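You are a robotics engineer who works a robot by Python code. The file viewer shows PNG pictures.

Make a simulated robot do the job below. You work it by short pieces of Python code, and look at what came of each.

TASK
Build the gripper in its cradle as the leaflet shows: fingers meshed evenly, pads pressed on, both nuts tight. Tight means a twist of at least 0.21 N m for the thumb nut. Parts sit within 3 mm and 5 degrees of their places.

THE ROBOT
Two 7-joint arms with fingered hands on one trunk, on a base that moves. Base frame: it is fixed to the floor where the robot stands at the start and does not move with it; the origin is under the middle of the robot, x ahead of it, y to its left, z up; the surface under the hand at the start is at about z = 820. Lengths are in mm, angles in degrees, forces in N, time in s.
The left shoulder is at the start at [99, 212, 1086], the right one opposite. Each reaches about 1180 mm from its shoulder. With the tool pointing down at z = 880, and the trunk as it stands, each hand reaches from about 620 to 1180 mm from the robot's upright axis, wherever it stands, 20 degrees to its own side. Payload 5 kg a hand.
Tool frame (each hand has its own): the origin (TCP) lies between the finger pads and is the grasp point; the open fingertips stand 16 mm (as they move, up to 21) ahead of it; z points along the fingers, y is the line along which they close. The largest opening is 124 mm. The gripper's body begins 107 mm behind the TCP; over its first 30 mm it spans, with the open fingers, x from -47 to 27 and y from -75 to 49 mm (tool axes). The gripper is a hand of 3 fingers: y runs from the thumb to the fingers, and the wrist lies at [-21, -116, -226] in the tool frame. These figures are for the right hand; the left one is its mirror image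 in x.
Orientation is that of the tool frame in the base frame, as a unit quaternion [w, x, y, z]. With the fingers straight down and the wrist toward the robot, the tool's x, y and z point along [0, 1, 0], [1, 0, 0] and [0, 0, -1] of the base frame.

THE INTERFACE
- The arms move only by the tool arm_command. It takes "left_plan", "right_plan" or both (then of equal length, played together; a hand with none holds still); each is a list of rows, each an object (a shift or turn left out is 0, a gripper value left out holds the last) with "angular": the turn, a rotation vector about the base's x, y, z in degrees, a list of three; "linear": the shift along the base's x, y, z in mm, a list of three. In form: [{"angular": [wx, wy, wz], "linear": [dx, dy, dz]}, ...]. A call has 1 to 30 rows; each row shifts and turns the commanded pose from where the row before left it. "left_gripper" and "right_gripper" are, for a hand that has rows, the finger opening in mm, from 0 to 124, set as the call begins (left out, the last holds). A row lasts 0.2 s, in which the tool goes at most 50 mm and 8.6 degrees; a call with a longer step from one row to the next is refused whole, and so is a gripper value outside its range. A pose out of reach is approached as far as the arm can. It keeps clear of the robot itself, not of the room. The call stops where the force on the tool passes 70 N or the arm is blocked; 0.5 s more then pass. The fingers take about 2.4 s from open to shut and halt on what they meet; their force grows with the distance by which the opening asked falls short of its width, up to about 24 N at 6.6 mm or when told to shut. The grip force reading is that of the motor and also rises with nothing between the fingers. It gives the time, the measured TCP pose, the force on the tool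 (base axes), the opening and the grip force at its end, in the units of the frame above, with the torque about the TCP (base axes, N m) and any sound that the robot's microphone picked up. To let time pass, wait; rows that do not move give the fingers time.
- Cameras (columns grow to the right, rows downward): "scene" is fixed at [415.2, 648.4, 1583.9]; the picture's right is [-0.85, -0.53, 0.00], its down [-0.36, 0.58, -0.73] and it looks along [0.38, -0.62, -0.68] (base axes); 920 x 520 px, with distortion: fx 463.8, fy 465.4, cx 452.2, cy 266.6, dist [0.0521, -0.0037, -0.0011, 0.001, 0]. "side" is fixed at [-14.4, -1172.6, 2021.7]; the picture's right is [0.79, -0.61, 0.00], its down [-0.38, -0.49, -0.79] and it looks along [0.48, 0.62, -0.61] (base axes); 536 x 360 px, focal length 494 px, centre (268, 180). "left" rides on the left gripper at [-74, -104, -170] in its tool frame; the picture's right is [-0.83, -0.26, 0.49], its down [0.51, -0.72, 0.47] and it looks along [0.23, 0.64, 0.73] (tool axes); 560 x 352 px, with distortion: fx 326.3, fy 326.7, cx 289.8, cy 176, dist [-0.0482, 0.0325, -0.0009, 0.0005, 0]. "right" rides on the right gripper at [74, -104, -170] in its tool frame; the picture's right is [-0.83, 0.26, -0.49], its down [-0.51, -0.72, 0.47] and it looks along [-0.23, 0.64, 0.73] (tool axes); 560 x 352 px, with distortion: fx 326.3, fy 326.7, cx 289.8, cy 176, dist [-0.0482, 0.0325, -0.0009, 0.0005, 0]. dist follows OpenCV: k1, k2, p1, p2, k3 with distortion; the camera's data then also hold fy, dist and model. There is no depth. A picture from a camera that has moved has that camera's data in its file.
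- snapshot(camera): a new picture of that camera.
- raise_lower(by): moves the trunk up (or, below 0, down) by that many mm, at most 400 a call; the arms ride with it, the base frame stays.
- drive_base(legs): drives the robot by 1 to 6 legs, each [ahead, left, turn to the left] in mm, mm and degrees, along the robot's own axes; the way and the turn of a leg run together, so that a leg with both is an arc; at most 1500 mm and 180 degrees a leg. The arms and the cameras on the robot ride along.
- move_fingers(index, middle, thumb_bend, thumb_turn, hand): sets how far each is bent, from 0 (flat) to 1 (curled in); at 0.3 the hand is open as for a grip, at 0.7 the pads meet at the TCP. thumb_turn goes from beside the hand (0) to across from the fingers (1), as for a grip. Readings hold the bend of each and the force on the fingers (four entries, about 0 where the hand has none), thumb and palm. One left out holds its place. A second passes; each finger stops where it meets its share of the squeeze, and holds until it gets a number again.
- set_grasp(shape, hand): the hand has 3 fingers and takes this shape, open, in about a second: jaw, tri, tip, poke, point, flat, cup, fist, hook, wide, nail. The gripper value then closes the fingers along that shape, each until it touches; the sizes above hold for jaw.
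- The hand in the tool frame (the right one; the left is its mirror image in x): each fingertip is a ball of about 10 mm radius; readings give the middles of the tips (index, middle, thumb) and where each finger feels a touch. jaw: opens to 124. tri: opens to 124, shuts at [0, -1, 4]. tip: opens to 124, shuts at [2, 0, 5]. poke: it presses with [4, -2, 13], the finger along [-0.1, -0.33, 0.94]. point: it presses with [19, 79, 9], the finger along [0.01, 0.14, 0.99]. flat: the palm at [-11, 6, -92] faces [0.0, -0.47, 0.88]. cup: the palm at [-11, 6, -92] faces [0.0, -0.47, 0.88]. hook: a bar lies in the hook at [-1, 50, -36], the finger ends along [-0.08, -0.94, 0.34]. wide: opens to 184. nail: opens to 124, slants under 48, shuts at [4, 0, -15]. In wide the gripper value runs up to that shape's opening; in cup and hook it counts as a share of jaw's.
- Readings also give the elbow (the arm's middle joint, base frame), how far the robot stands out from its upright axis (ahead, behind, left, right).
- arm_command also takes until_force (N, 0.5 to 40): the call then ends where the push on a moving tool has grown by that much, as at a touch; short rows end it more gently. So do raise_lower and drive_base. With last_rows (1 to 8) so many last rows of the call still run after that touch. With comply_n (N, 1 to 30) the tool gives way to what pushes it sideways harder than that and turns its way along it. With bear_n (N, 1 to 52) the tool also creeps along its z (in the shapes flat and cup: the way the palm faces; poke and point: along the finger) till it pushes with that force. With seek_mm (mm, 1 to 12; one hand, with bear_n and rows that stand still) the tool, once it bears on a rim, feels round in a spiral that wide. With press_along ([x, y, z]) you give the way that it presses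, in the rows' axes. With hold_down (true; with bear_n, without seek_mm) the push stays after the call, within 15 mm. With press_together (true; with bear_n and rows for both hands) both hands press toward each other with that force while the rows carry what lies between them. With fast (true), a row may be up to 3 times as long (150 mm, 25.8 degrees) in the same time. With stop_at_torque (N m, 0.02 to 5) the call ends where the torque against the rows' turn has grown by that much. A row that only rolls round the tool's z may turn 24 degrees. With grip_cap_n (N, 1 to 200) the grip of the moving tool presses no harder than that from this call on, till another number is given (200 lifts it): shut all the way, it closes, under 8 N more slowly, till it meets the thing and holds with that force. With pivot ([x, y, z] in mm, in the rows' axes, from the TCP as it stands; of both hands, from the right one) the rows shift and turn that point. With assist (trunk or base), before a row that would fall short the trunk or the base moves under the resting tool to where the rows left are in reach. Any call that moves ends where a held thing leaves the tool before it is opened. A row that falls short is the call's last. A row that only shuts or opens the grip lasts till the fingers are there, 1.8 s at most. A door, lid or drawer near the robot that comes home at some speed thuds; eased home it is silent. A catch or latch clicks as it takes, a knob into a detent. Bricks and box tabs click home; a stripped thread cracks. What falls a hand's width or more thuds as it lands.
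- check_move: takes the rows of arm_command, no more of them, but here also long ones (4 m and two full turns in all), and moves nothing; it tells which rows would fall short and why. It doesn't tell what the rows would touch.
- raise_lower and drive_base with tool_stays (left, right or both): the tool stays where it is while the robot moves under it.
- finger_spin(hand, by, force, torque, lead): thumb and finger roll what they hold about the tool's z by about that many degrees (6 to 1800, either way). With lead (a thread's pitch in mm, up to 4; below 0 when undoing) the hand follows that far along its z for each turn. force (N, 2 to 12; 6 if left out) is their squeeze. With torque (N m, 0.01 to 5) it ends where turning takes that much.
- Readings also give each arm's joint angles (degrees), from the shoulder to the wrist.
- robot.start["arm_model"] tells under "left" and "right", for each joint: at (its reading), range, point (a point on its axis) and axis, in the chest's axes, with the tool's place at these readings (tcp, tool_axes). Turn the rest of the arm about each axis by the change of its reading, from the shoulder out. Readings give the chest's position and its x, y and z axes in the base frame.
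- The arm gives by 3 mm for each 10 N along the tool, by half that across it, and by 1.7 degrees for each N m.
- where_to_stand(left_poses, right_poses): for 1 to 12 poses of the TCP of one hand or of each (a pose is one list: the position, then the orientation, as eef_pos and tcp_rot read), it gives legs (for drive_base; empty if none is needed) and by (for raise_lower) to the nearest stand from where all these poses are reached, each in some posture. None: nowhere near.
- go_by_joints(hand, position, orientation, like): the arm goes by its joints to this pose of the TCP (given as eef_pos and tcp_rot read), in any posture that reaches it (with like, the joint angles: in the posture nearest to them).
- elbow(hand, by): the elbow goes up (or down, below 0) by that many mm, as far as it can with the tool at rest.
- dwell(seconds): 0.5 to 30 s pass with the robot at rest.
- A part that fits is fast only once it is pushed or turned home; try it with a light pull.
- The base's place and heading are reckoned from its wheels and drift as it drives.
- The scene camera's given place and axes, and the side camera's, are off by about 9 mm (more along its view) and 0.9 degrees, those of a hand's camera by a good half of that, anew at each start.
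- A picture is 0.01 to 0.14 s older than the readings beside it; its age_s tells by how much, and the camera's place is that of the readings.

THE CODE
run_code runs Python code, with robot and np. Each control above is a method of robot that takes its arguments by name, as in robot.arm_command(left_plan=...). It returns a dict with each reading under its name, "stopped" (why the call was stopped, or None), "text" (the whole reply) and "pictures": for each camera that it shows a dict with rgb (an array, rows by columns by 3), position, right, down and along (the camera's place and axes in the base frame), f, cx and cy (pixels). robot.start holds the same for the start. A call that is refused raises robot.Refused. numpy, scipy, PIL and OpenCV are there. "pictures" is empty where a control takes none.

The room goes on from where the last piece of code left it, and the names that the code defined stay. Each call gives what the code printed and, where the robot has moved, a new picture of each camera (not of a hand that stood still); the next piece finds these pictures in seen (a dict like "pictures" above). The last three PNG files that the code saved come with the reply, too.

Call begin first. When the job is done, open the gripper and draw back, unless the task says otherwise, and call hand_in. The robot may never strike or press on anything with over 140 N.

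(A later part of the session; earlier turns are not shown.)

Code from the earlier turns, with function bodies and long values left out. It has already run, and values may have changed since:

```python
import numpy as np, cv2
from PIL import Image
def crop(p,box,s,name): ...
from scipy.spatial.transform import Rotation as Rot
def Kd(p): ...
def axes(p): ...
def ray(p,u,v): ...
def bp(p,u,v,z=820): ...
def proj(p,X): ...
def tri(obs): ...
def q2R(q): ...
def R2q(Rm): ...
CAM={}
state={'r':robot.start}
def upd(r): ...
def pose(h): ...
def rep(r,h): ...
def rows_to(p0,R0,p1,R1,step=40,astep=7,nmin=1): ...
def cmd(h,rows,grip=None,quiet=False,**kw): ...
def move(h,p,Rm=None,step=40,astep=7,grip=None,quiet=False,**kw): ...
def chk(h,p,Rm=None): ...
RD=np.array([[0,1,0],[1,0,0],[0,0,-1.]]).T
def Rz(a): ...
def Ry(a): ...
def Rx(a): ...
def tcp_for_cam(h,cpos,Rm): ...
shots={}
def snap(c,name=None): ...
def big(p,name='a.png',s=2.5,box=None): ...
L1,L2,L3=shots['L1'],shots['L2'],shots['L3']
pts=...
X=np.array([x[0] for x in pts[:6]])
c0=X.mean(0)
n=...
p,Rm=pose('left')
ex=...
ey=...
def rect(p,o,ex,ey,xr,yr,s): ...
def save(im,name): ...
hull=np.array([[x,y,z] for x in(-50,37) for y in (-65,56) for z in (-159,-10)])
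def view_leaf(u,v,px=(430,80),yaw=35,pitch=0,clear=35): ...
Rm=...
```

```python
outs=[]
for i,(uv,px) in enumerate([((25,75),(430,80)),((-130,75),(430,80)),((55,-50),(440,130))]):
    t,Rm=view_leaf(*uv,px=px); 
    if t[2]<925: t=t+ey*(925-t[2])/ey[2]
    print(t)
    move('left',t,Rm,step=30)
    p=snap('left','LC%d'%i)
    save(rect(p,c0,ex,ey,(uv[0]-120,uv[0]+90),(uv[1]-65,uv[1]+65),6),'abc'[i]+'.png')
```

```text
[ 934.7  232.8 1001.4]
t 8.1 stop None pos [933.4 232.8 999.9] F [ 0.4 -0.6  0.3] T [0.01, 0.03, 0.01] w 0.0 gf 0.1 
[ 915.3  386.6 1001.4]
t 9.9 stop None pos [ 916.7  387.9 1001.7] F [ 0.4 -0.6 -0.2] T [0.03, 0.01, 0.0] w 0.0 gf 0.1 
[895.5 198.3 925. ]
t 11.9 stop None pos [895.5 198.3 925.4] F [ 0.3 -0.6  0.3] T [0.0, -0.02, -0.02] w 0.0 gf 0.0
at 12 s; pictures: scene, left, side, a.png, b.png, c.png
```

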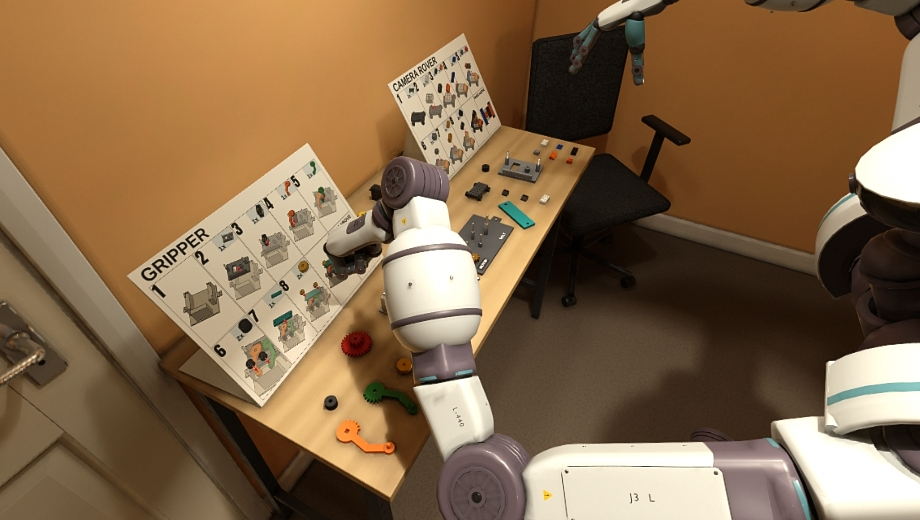

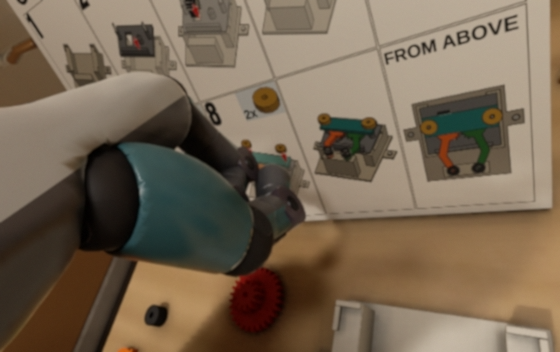

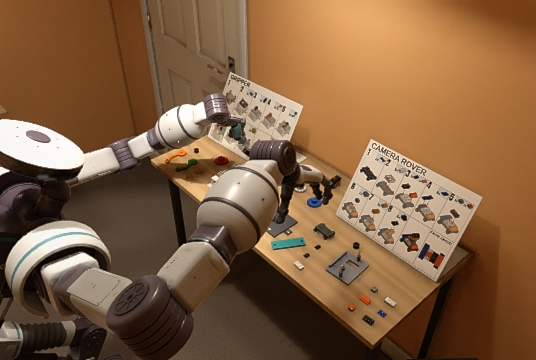

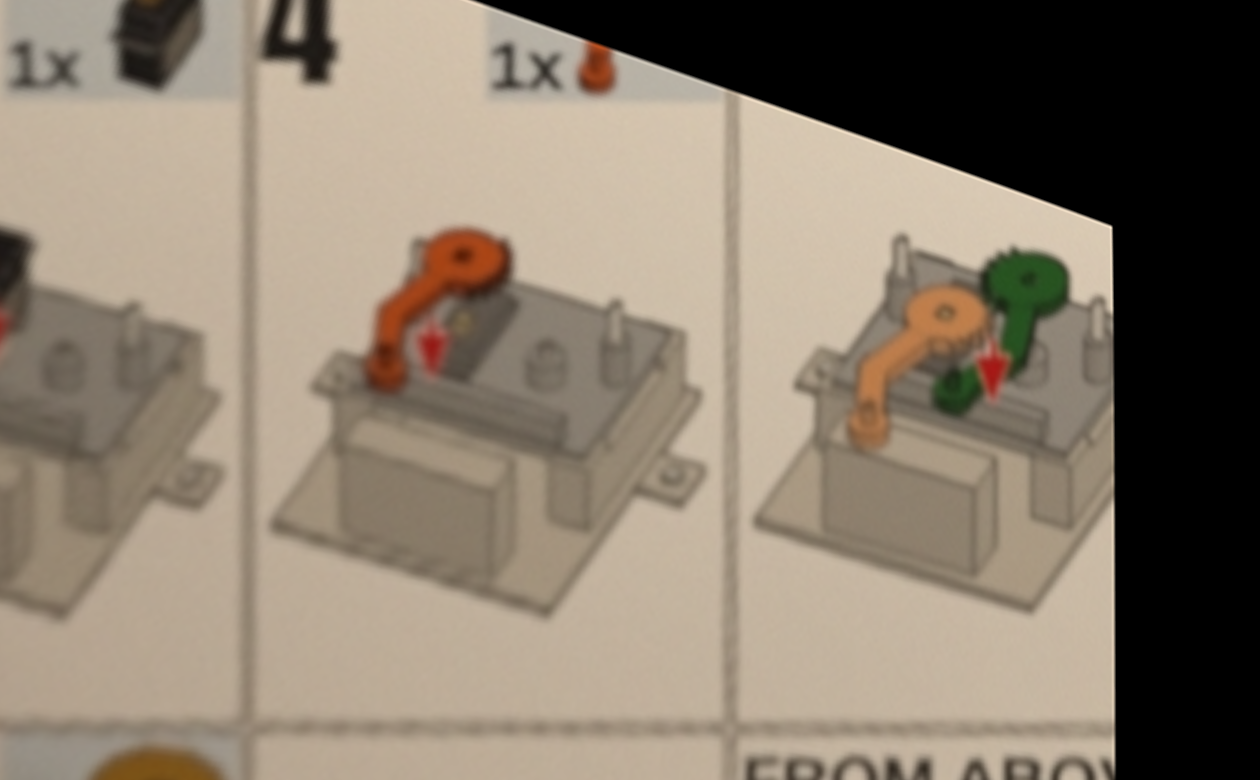

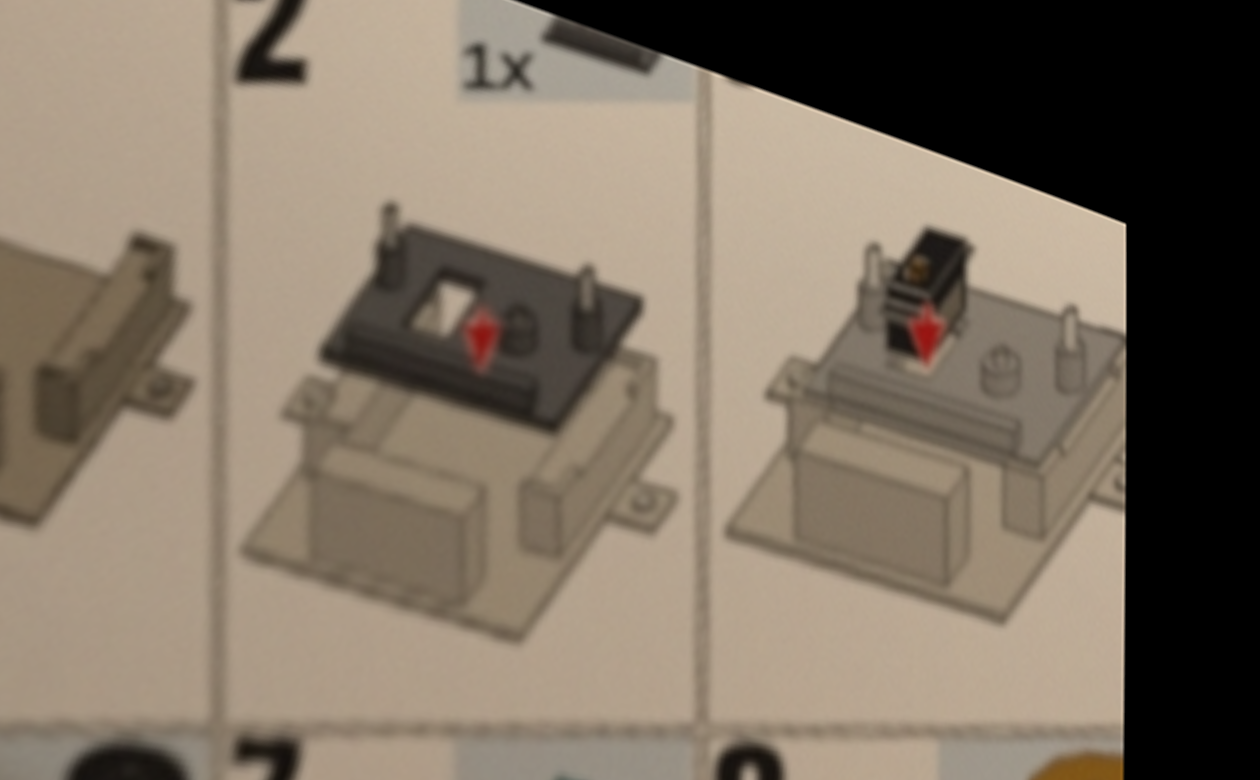

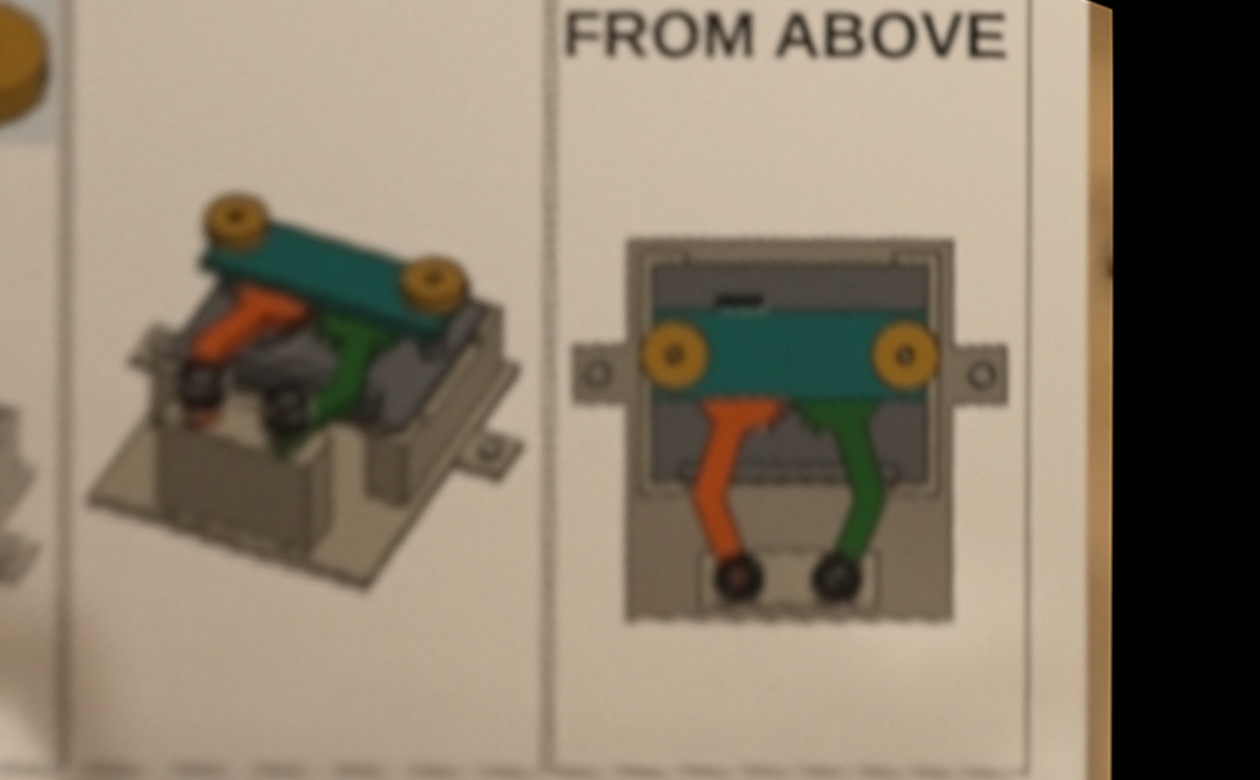

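```python
def view_pose(h,T,Rm,dist,px=None):
    if px is None: px=(400,150) if h=='left' else (170,150)
    Rc=Rm@CAM[h][1]
    d=Rc@np.array([(px[0]-289.8)/326,(px[1]-176)/326,1.]);d/=np.linalg.norm(d)
    return tcp_for_cam(h,np.array(T)-d*dist,Rm)
move('left',[840,200,980],step=30)
views=[(Rz(35)@RD,300,(400,180)),(Rz(30)@Ry(25)@RD,280,(400,170)),(Rz(0)@Ry(25)@RD,270,(400,170)),(Rz(-30)@Ry(15)@RD,290,(400,170)),(Rz(-30)@RD,320,(400,220))]
for Rm,dist,px in views:
    t=view_pose('left',[810,100,850],Rm,dist,px);print(t,(t-c0)@n)
    chk('left',t,Rm)
```

```text
t 13.7 stop None pos [840.6 197.6 981. ] F [-0.3  0.3  0.9] T [0.01, 0.03, -0.01] w 0.0 gf 0.1 
[719.6 141.5 937.1] 257.43253642757816
every row is in reach
left fingertips at the last pose, as now bent (base frame): [[719.0, 133.0, 1005.0], [704.0, 150.0, 1005.0], [751.0, 133.0, 959.0]]
[753.6 170.4 929.2] 221.0546887305733
every row is in reach
left fingertips at the last pose, as now bent (base frame): [[778.0, 177.0, 993.0], [764.0, 195.0, 995.0], [791.0, 163.0, 941.0]]
[797.7 188.6 919.3] 176.1517929851415
every row is in reach
left fingertips at the last pose, as now bent (base frame): [[821.0, 182.0, 983.0], [818.0, 204.0, 985.0], [825.0, 163.0, 931.0]]
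[828.8 192.8 935.2] 156.6850103988782
every row is in reach
left fingertips at the last pose, as now bent (base frame): [[835.0, 181.0, 1002.0], [843.0, 202.0, 1003.0], [837.0, 159.0, 951.0]]
[815.9 175.1 969.4] 186.58637521954196
every row is in reach
left fingertips at the last pose, as now bent (base frame): [[806.0, 173.0, 1037.0], [814.0, 193.0, 1038.0], [819.0, 144.0, 991.0]]
at 14 s; pictures: scene, left, side
```

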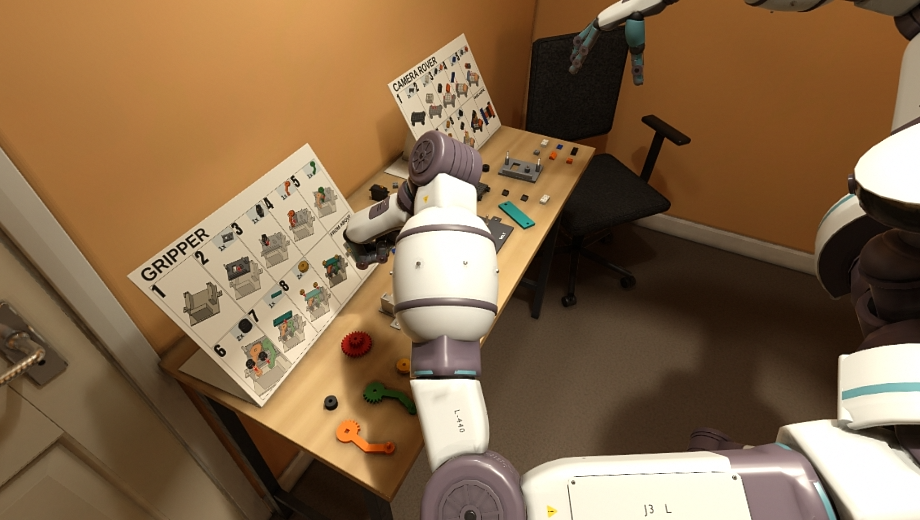

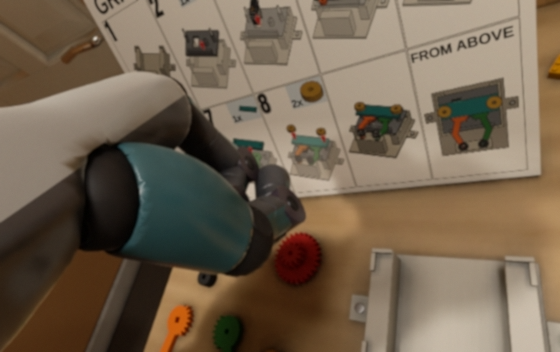

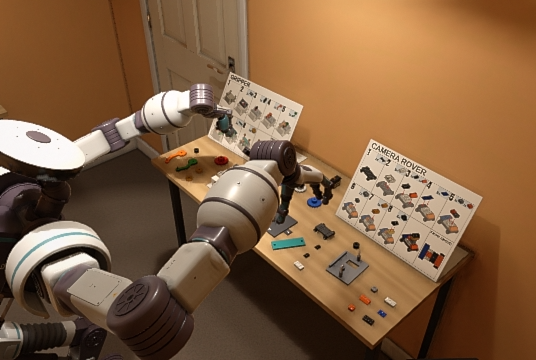

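```python
shots['LC3']=snap('left')
def mosaic(ps,name,s=1.5,cols=2):
    ims=[cv2.resize(p['rgb'] if isinstance(p,dict) else p,None,fx=s,fy=s,interpolation=cv2.INTER_CUBIC) for p in ps]
    while len(ims)%cols: ims.append(np.zeros_like(ims[0]))
    save(np.vstack([np.hstack(ims[i:i+cols]) for i in range(0,len(ims),cols)]),name)
for i,(Rm,dist,px) in enumerate(views):
    t=view_pose('left',[810,100,850],Rm,dist,px); t[2]=max(t[2],935)
    move('left',t,Rm,step=30)
    robot.dwell(seconds=0.5)
    snap('left','CV%d'%i); print(state['r']['left_joint angles'],state['r']['left_elbow'])
mosaic([shots['CV%d'%i] for i in range(5)],'a.png',1.4)
```

```text
t 15.3 stop None pos [718.6 142.1 936.9] F [0. 0. 1.] T [0.05, 0.01, 0.03] w 0.0 gf 0.0 
[118.3, 41.0, -70.8, 118.6, 53.5, -115.3, 98.6] [481.2, 498.8, 1046.2]
t 17.8 stop None pos [753.6 172.2 932.6] F [-0.9 -1.4  0.4] T [0.01, -0.03, 0.01] w 0.0 gf 0.1 
[125.0, 44.4, -75.8, 100.5, 79.1, -102.2, 83.2] [466.9, 523.0, 1084.9]
t 19.8 stop None pos [798.2 187.6 936.4] F [ 0.5 -0.4  0.5] T [0.0, -0.05, 0.0] w 0.0 gf 0.1 
[124.7, 42.1, -75.2, 90.7, 80.1, -95.7, 46.9] [477.5, 509.2, 1083.3]
t 21.7 stop None pos [829.  192.8 935.4] F [-0.3 -0.2 -0.6] T [0.0, -0.03, -0.01] w 0.0 gf 0.0 
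[123.1, 43.8, -73.2, 90.0, 81.9, -83.4, 14.9] [467.8, 517.1, 1073.5]
t 23.3 stop None pos [815.1 175.9 968.7] F [-0.1  0.6  0.4] T [0.02, 0.0, 0.0] w 0.0 gf 0.0 
[120.4, 50.1, -68.6, 101.7, 76.7, -72.4, 20.8] [428.6, 558.2, 1063.6]
at 24 s; pictures: scene, left, side, a.png
```

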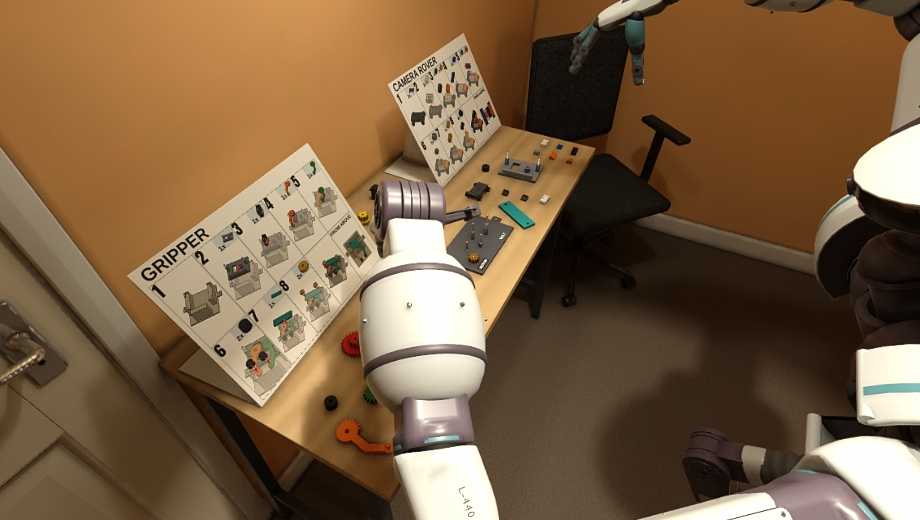

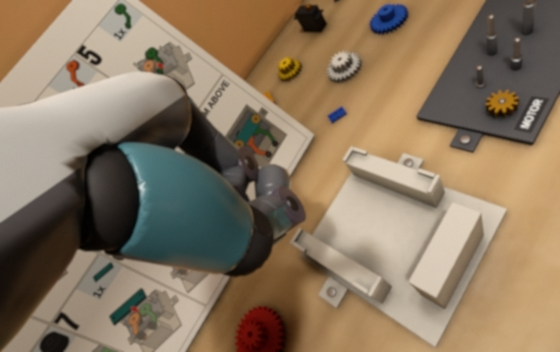

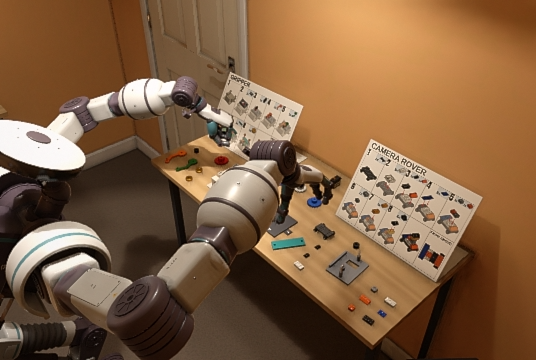

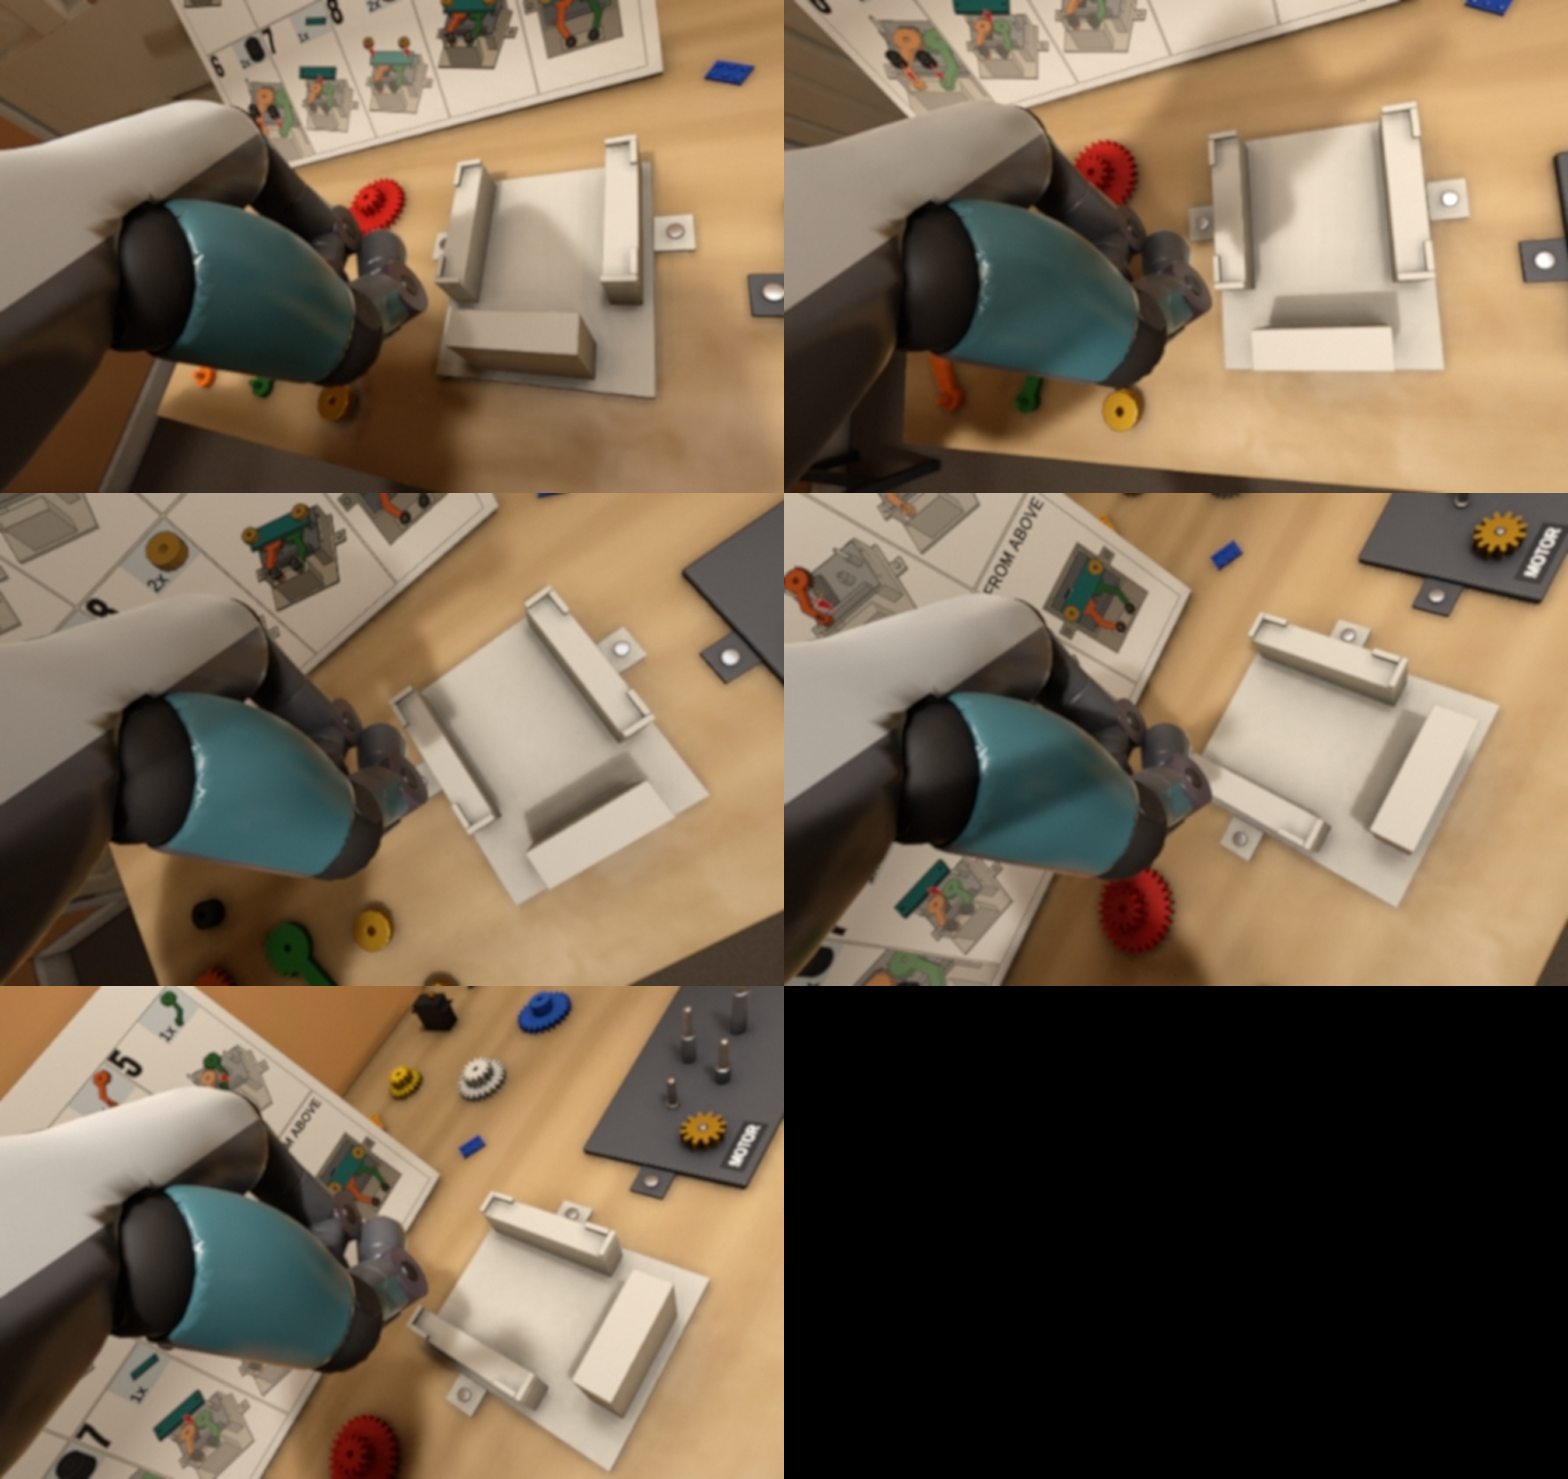

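```python
views=[(Rz(-30)@Ry(10)@RD,300,(410,200)),(Rz(0)@Ry(25)@RD,280,(410,170)),(Rz(30)@Ry(25)@RD,280,(410,170)),(Rz(20)@Ry(0)@RD,310,(410,170))]
move('left',[780,300,980],step=30)
for i,(Rm,dist,px) in enumerate(views):
    t=view_pose('left',[760,345,825],Rm,dist,px); t[2]=max(t[2],915);print(t,(t-c0)@n)
    move('left',t,Rm,step=30)
    robot.dwell(seconds=0.5)
    snap('left','PV%d'%i); print(state['r']['left_joint angles'],state['r']['left_elbow'])
mosaic([shots['PV%d'%i] for i in range(4)],'a.png',1.4)
```

```text
t 25.9 stop None pos [781.  298.5 981.9] F [0.6 0.3 1.1] T [0.0, -0.06, -0.03] w 0.0 gf 0.1 
[787.9 426.2 925.7] 161.83330266205405
t 27.5 stop None pos [786.9 426.5 925.7] F [ 0.4  0.8 -1.4] T [-0.01, -0.02, -0.01] w 0.0 gf 0.0 
[115.1, 65.0, -65.9, 91.3, 88.1, -77.5, -4.9] [329.5, 633.1, 1056.8]
[750.3 440.7 915. ] 187.38710206568516
t 29.4 stop None pos [749.9 441.7 914.2] F [-0.9  0.5  0.2] T [-0.05, 0.0, -0.01] w 0.0 gf 0.0 
[119.6, 63.8, -71.1, 91.5, 82.0, -92.3, 26.1] [340.5, 627.6, 1072.8]
[703.7 423.1 915. ] 229.52486488017902
t 31.4 stop None pos [704.9 422.7 913.8] F [ 0.   0.9 -0.6] T [-0.01, 0.03, 0.02] w 0.0 gf 0.0 
[118.3, 68.3, -70.7, 102.2, 78.9, -96.9, 61.5] [304.6, 642.1, 1072.8]
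[672.  417.3 918.2] 259.1468910713002
t 33.4 stop None pos [674.  416.6 918.4] F [-0.2 -0.7 -0.2] T [0.03, 0.03, 0.02] w 0.0 gf 0.1 
[114.5, 79.4, -69.7, 123.8, 60.2, -82.2, 64.0] [217.6, 678.3, 1077.5]
at 34 s; pictures: scene, left, side, a.png
```

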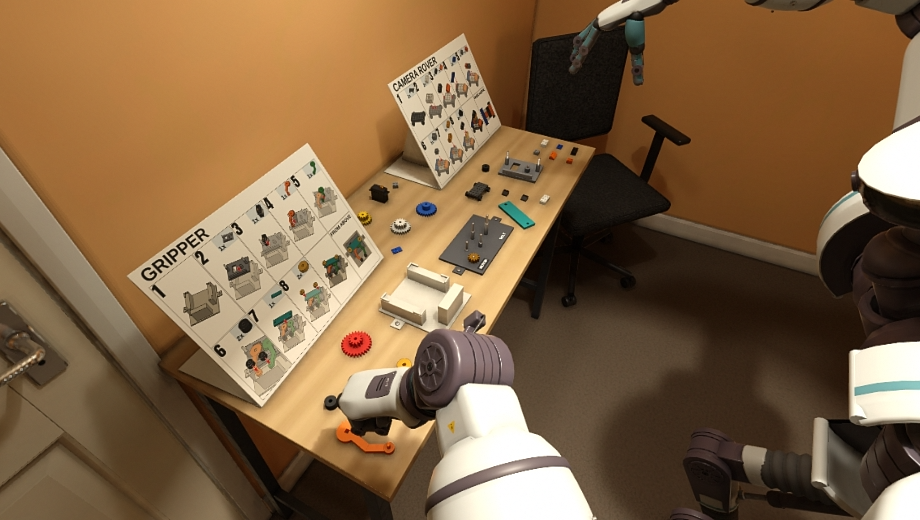

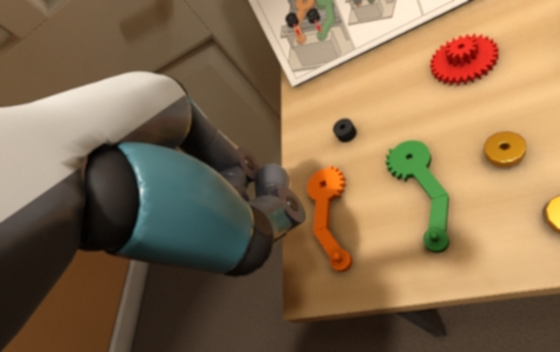

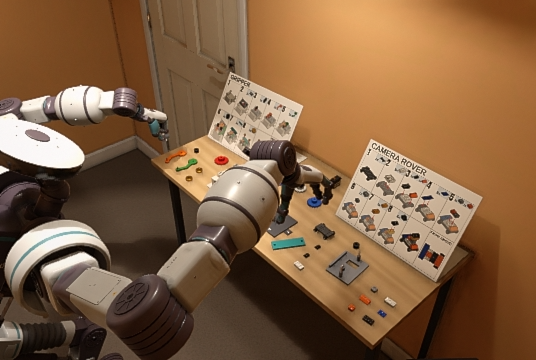

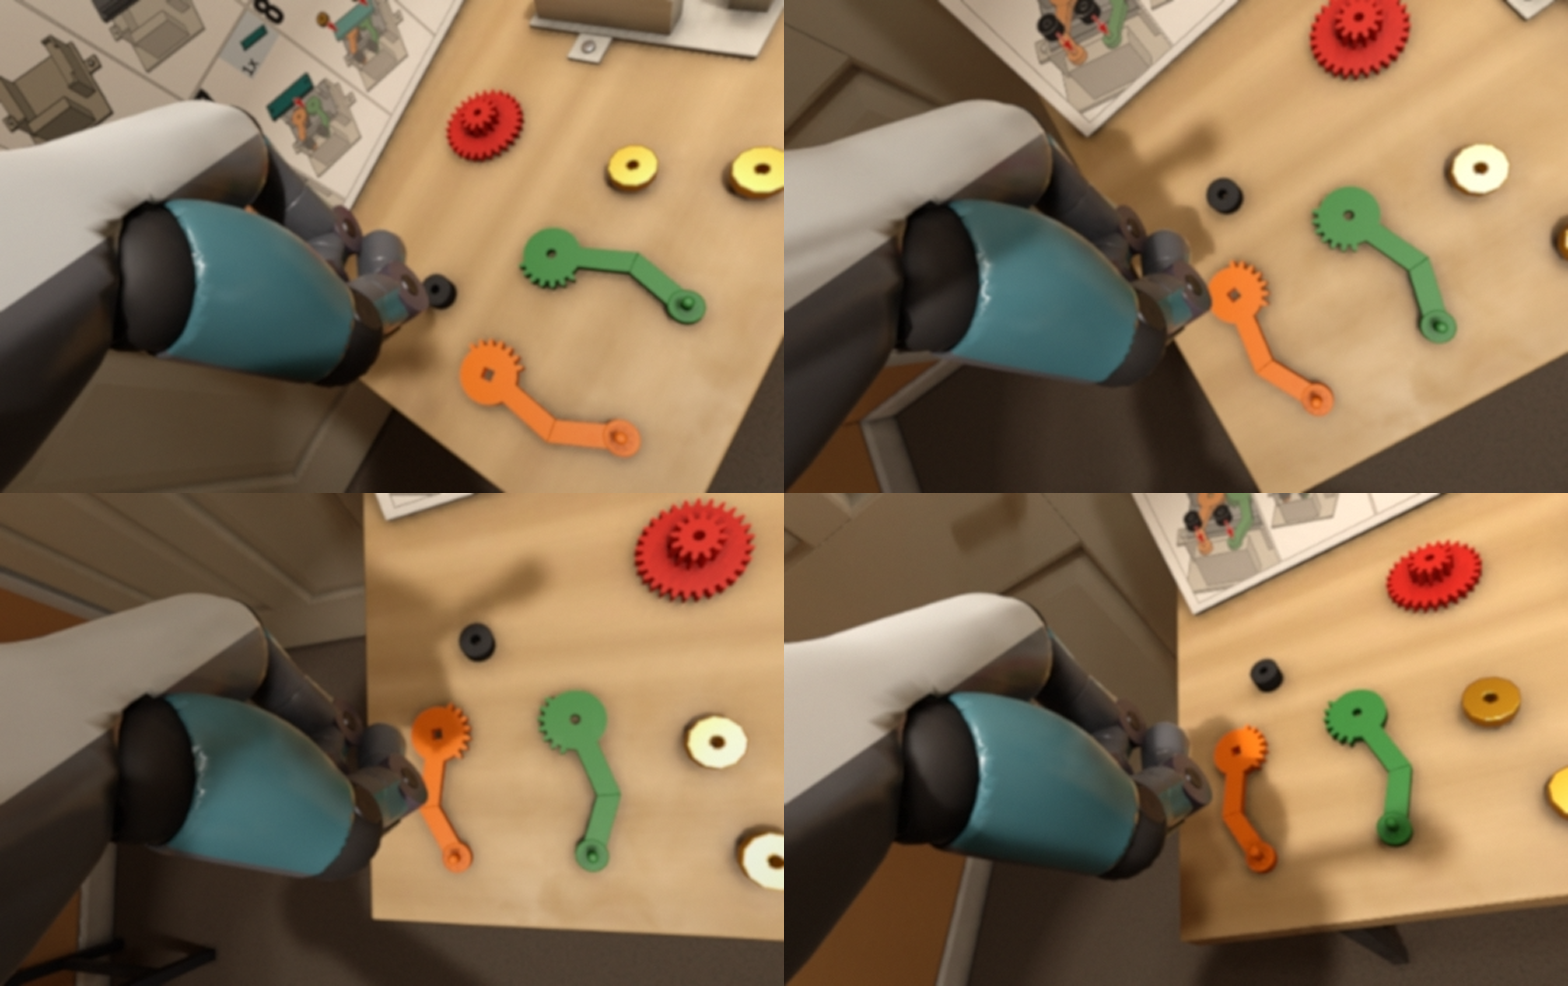

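```python
move('left',[640,430,1030],RD)
upd(robot.set_grasp(shape='fist',hand='right'))
views=[(Rz(0)@RD,320,(170,170)),(Rz(-30)@Ry(25)@RD,290,(160,170)),(Rz(0)@Ry(25)@RD,280,(160,170)),(Rz(35)@Ry(10)@RD,300,(160,200))]
for i,(Rm,dist,px) in enumerate(views):
    t=view_pose('right',[865,-455,830],Rm,dist,px); t[2]=max(t[2],935);print(t)
    chk('right',t,Rm)
```

```text
t 34.9 stop None pos [ 635.3  430.5 1032.1] F [-0.4  1.1  0.2] T [-0.03, 0.0, -0.05] w 0.0 gf 0.1 
[ 801.5 -553.9  935. ]
every row is in reach
right fingertips at the last pose, as now bent (base frame): [[794.0, -547.0, 1000.0], [793.0, -569.0, 1000.0], [825.0, -528.0, 957.0]]
[ 807.3 -540.8  935. ]
every row is in reach
right fingertips at the last pose, as now bent (base frame): [[829.0, -545.0, 997.0], [817.0, -564.0, 998.0], [847.0, -533.0, 945.0]]
[ 858.9 -557.2  935. ]
right hand would fall short: row 4 (row 4: joint 7 at its end (1 is at the shoulder); short by 24.0 mm and 2.0 degrees; another posture of the arm reaches the last pose; with assist the robot looks for a place from which the rows are in reach)
right fingertips at the last pose, as now bent (base frame): [[879.0, -550.0, 997.0], [878.0, -572.0, 998.0], [889.0, -531.0, 945.0]]
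[ 906.7 -537.1  935. ]
right hand would fall short: row 2, 3, 4 (row 2: joint 7 at its end (1 is at the shoulder); short by 29.0 mm and 3.0 degrees; another posture of the arm reaches the last pose; with assist the robot looks for a place from which the rows are in reach)
right fingertips at the last pose, as now bent (base frame): [[905.0, -529.0, 1001.0], [917.0, -548.0, 1001.0], [913.0, -500.0, 953.0]]
at 36 s; pictures: scene, right, left, side
```

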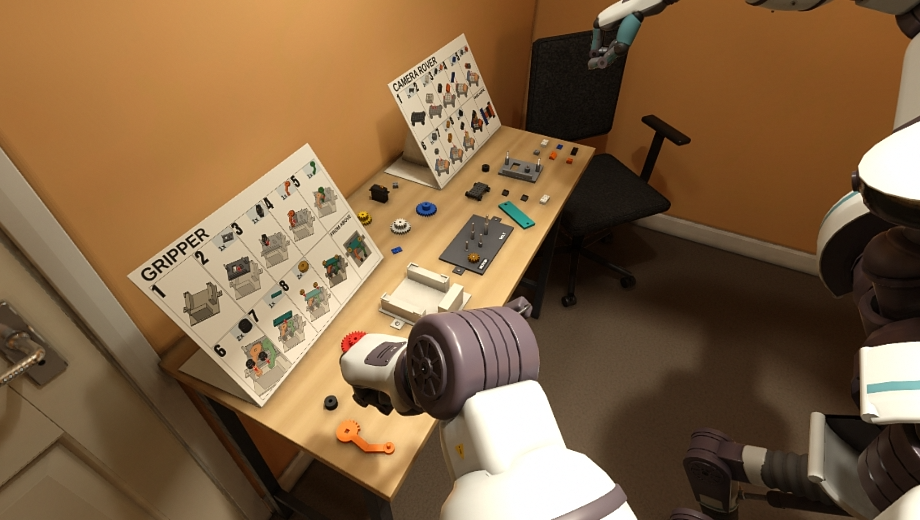

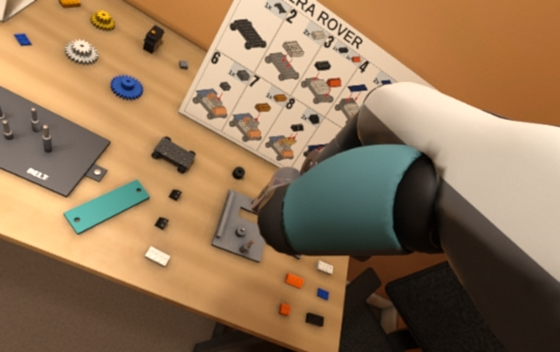

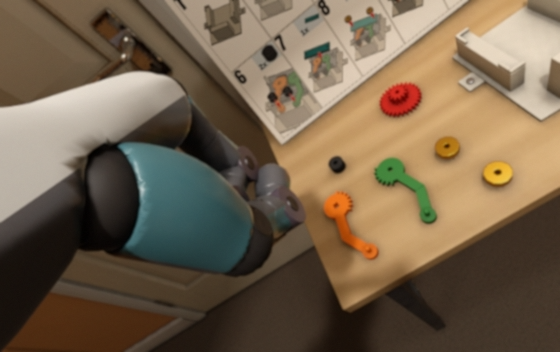

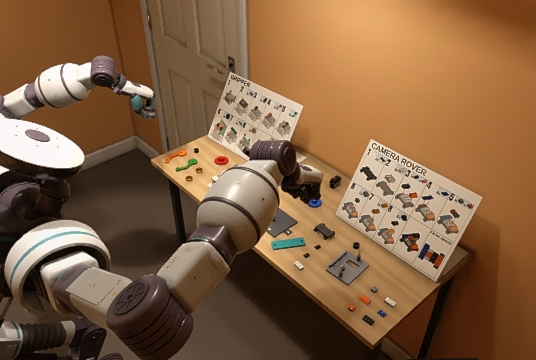

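```python
from scipy.optimize import least_squares
AM=robot.start['arm_model']
def fk(h,q,full=False):
    m=AM[h];Rr=np.eye(3);tt=np.zeros(3);pts=[]
    for i in range(7):
        a=np.array(m['axis'][i]);a=a/np.linalg.norm(a);pt=np.array(m['point'][i])
        pts.append(Rr@pt+tt)
        Ri=Rot.from_rotvec(a*np.radians(q[i]-m['at'][i])).as_matrix()
        tt=Rr@(pt-Ri@pt)+tt;Rr=Rr@Ri
    Cp=np.array(state['r']['chest position']);Ca=np.array(state['r']['chest axes']).T
    p=Cp+Ca@(Rr@np.array(m['tcp'])+tt);Rt=Ca@Rr@np.array(m['tool_axes']).T
    if full: return p,Rt,[Cp+Ca@x for x in pts]
    return p,Rt
for h in('left','right'):
    print(fk(h,state['r'][h+'_joint angles'])[0],pose(h)[0],state['r'][h+'_joint angles'])
def ik(h,p,Rm,q0,w=0.02,qref=None):
    rg=np.array(AM[h]['range']);qref=np.array(q0 if qref is None else qref)
    def f(q):
        pp,RR=fk(h,q)
        return np.r_[pp-p,5*Rot.from_matrix(RR@Rm.T).as_rotvec(degrees=True),w*(q-qref)]
    s=least_squares(f,np.clip(q0,rg[:,0]+1,rg[:,1]-1),bounds=(rg[:,0],rg[:,1]))
    return s.x,np.linalg.norm(s.fun[:6])
rng=np.random.default_rng(0)
rg=np.array(AM['right']['range'])
sols=[]
for k in range(25):
    q,e=ik('right',np.array([800,-450,1000.]),RD,rng.uniform(rg[:,0],rg[:,1]),w=0.001)
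    if e<1: print(q,'elbow',fk('right',q,True)[2][3],'margin',np.minimum(q-rg[:,0],rg[:,1]-q).min().round())
```

```text
[ 636.2  430.3 1032.1] [ 635.8  430.6 1032.2] [119.8, 84.1, -60.4, 121.3, 79.5, -80.8, 36.7]
[ 673.6 -438.5 1152.5] [ 674.  -437.7 1152.5] [29.9, 116.8, 23.8, 108.4, -77.2, 63.4, -149.5]
[170.  -12.4 130.3  98.5 -91.9 -50.7 -82.9] elbow [ 454.5 -135.5 1401.1] margin 0.0
[159.2 -19.2 115.7  98.5 -81.8 -64.  -82.1] elbow [ 493.4  -85.2 1329.7] margin 4.0
[ -22.8  111.2   67.    98.5  -96.9   62.3 -148.2] elbow [ 279.3 -645.9 1182.5] margin 24.0
[ 102.1   63.2  -40.7   98.5 -114.4   85.4 -154.9] elbow [ 325.5 -627.9 1018. ] margin 17.0
[ 140.4   70.1  -91.6   98.5 -101.6   68.6 -149.4] elbow [ 288.3 -649.4 1137. ] margin 23.0
[  86.6   33.3    2.    98.5   34.4 -111.7    3.3] elbow [ 429.1 -475.   863.1] margin 3.0
[  7.6 127.4  19.5  98.5 102.8 -39.   30.3] elbow [ 270.5 -584.4 1337. ] margin 20.0
[  8.6 129.4  16.7  98.5 105.2 -36.8  29.4] elbow [ 271.8 -574.8 1350.1] margin 18.0
[ 89.9  51.4 -17.7  98.5  53.9 -97.9  17.9] elbow [ 366.3 -578.6  936. ] margin 17.0
[146.  -23.   98.7  98.5 -71.8 -77.6 -78.7] elbow [ 526.7  -57.3 1239.2] margin 0.0
[132.3 -23.   81.5  98.5 118.4  90.  106.6] elbow [ 548.8  -57.3 1144.4] margin 0.0
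[-10.2 114.1  50.   98.5  87.6 -56.1  32.4] elbow [ 273.2 -637.  1225.4] margin 33.0
[145.9 -23.   98.6  98.5 108.3  77.7 101.3] elbow [ 527.   -57.3 1238.5] margin 0.0
[  88.2   47.1  -12.2   98.5 -130.4  101.7 -165.2] elbow [ 381.2 -556.8  913.8] margin 7.0
[-47.4 110.   98.2  98.5  76.4 -71.4  30. ] elbow [ 293.  -649.  1116.9] margin 19.0
[170.  -12.4 130.3  98.5  88.1  50.7  97. ] elbow [ 454.5 -135.6 1401.1] margin 0.0
[108.   65.7 -49.4  98.5  68.6 -81.8  26.6] elbow [ 315.8 -636.6 1043. ] margin 33.0
at 36 s; pictures: none, as the robot has not moved
```

```python
q,e=ik('right',np.array([680,-420,1130.]),RD,[118,70,-62,105,75,-80,30]);print(q,e)
try:
    r=upd(robot.go_by_joints(hand='right',position=[680,-420,1130.],orientation=R2q(RD),like=q.tolist()));rep(r,'right');print(r['right_joint angles'],r['right_elbow'])
except robot.Refused as ex_: print('refused',ex_)
```

```text
[127.3  73.1 -56.4 110.6  80.5 -92.5  34.3] 0.0015340836566483554
t 44.8 stop None pos [ 679.1 -420.1 1131. ] F [ 0.6  0.  -1.1] T [-0.02, 0.01, 0.01] w 0.0 gf 0.0 
[144.3, 75.4, -77.4, 110.8, 83.7, -86.7, 35.3] [241.1, -666.1, 1149.1]
at 45 s; pictures: scene, right, side
```

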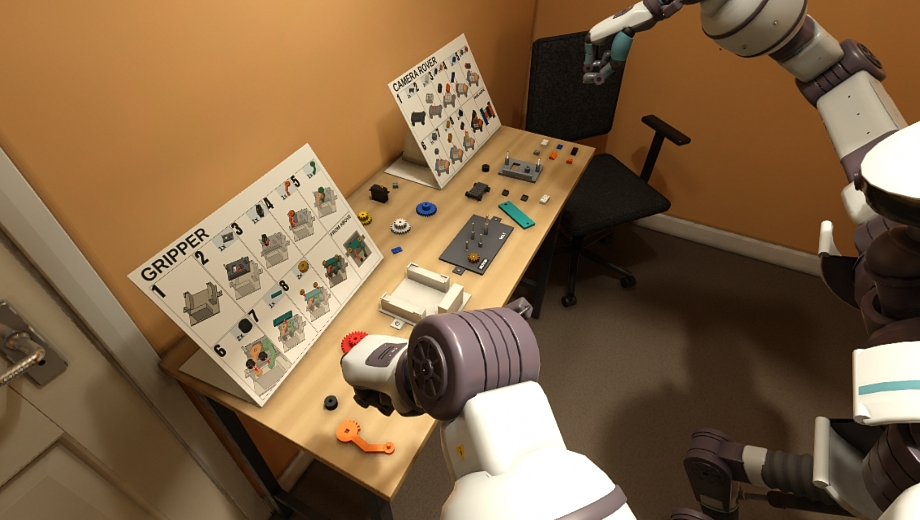

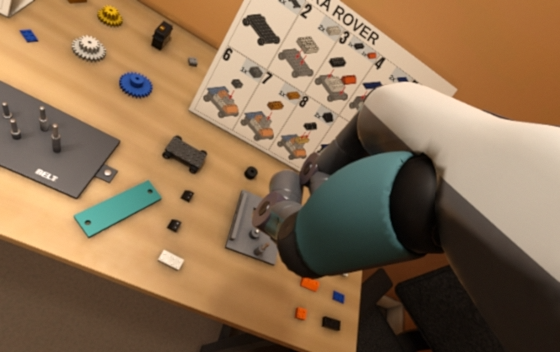

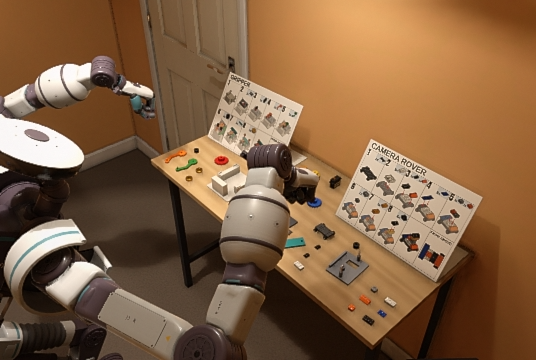

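```python
shots['R0']=snap('right');shots['S2']=snap('scene')
for i,(Rm,dist,px) in enumerate(views):
    t=view_pose('right',[865,-455,830],Rm,dist,px); t[2]=max(t[2],935);print(t)
    r=move('right',t,Rm,step=30)
    robot.dwell(seconds=0.5)
    snap('right','FV%d'%i); print(state['r']['right_joint angles'],state['r']['right_elbow'])
    if r['stopped']: break
mosaic([shots['FV%d'%i] for i in range(4)],'a.png',1.4)
```

```text
[ 801.5 -553.9  935. ]
t 47.2 stop None pos [ 802.3 -554.6  932.7] F [-0.7 -0.1 -0.3] T [-0.02, 0.0, 0.0] w 0.0 gf 0.1 
[122.4, 74.7, -77.8, 91.2, 78.6, -63.6, 17.5] [257.8, -665.1, 1091.6]
[ 807.3 -540.8  935. ]
t 49.4 stop None pos [ 806.9 -541.1  936.3] F [ 0.7 -0.6  0.2] T [0.02, -0.01, -0.01] w 0.0 gf 0.0 
[127.4, 61.6, -80.2, 74.4, 79.8, -91.8, 42.1] [357.8, -617.2, 1103.3]
[ 858.9 -557.2  935. ]
t 51.2 stop None pos [ 859.2 -556.3  934.6] F [ 0.5  1.4 -0.4] T [0.01, 0.02, -0.02] w 0.0 gf 0.0 
[128.1, 52.9, -78.3, 57.5, 82.9, -89.9, 3.7] [413.8, -568.3, 1103.6]
[ 906.7 -537.1  935. ]
t 53.4 stop None pos [ 906.6 -537.4  935.3] F [-1.  -0.4  0.2] T [-0.01, 0.01, 0.0] w 0.0 gf 0.0 
[124.3, 51.7, -71.2, 53.5, 93.9, -80.1, -33.7] [423.9, -566.3, 1088.0]
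at 54 s; pictures: scene, right, side, a.png
```

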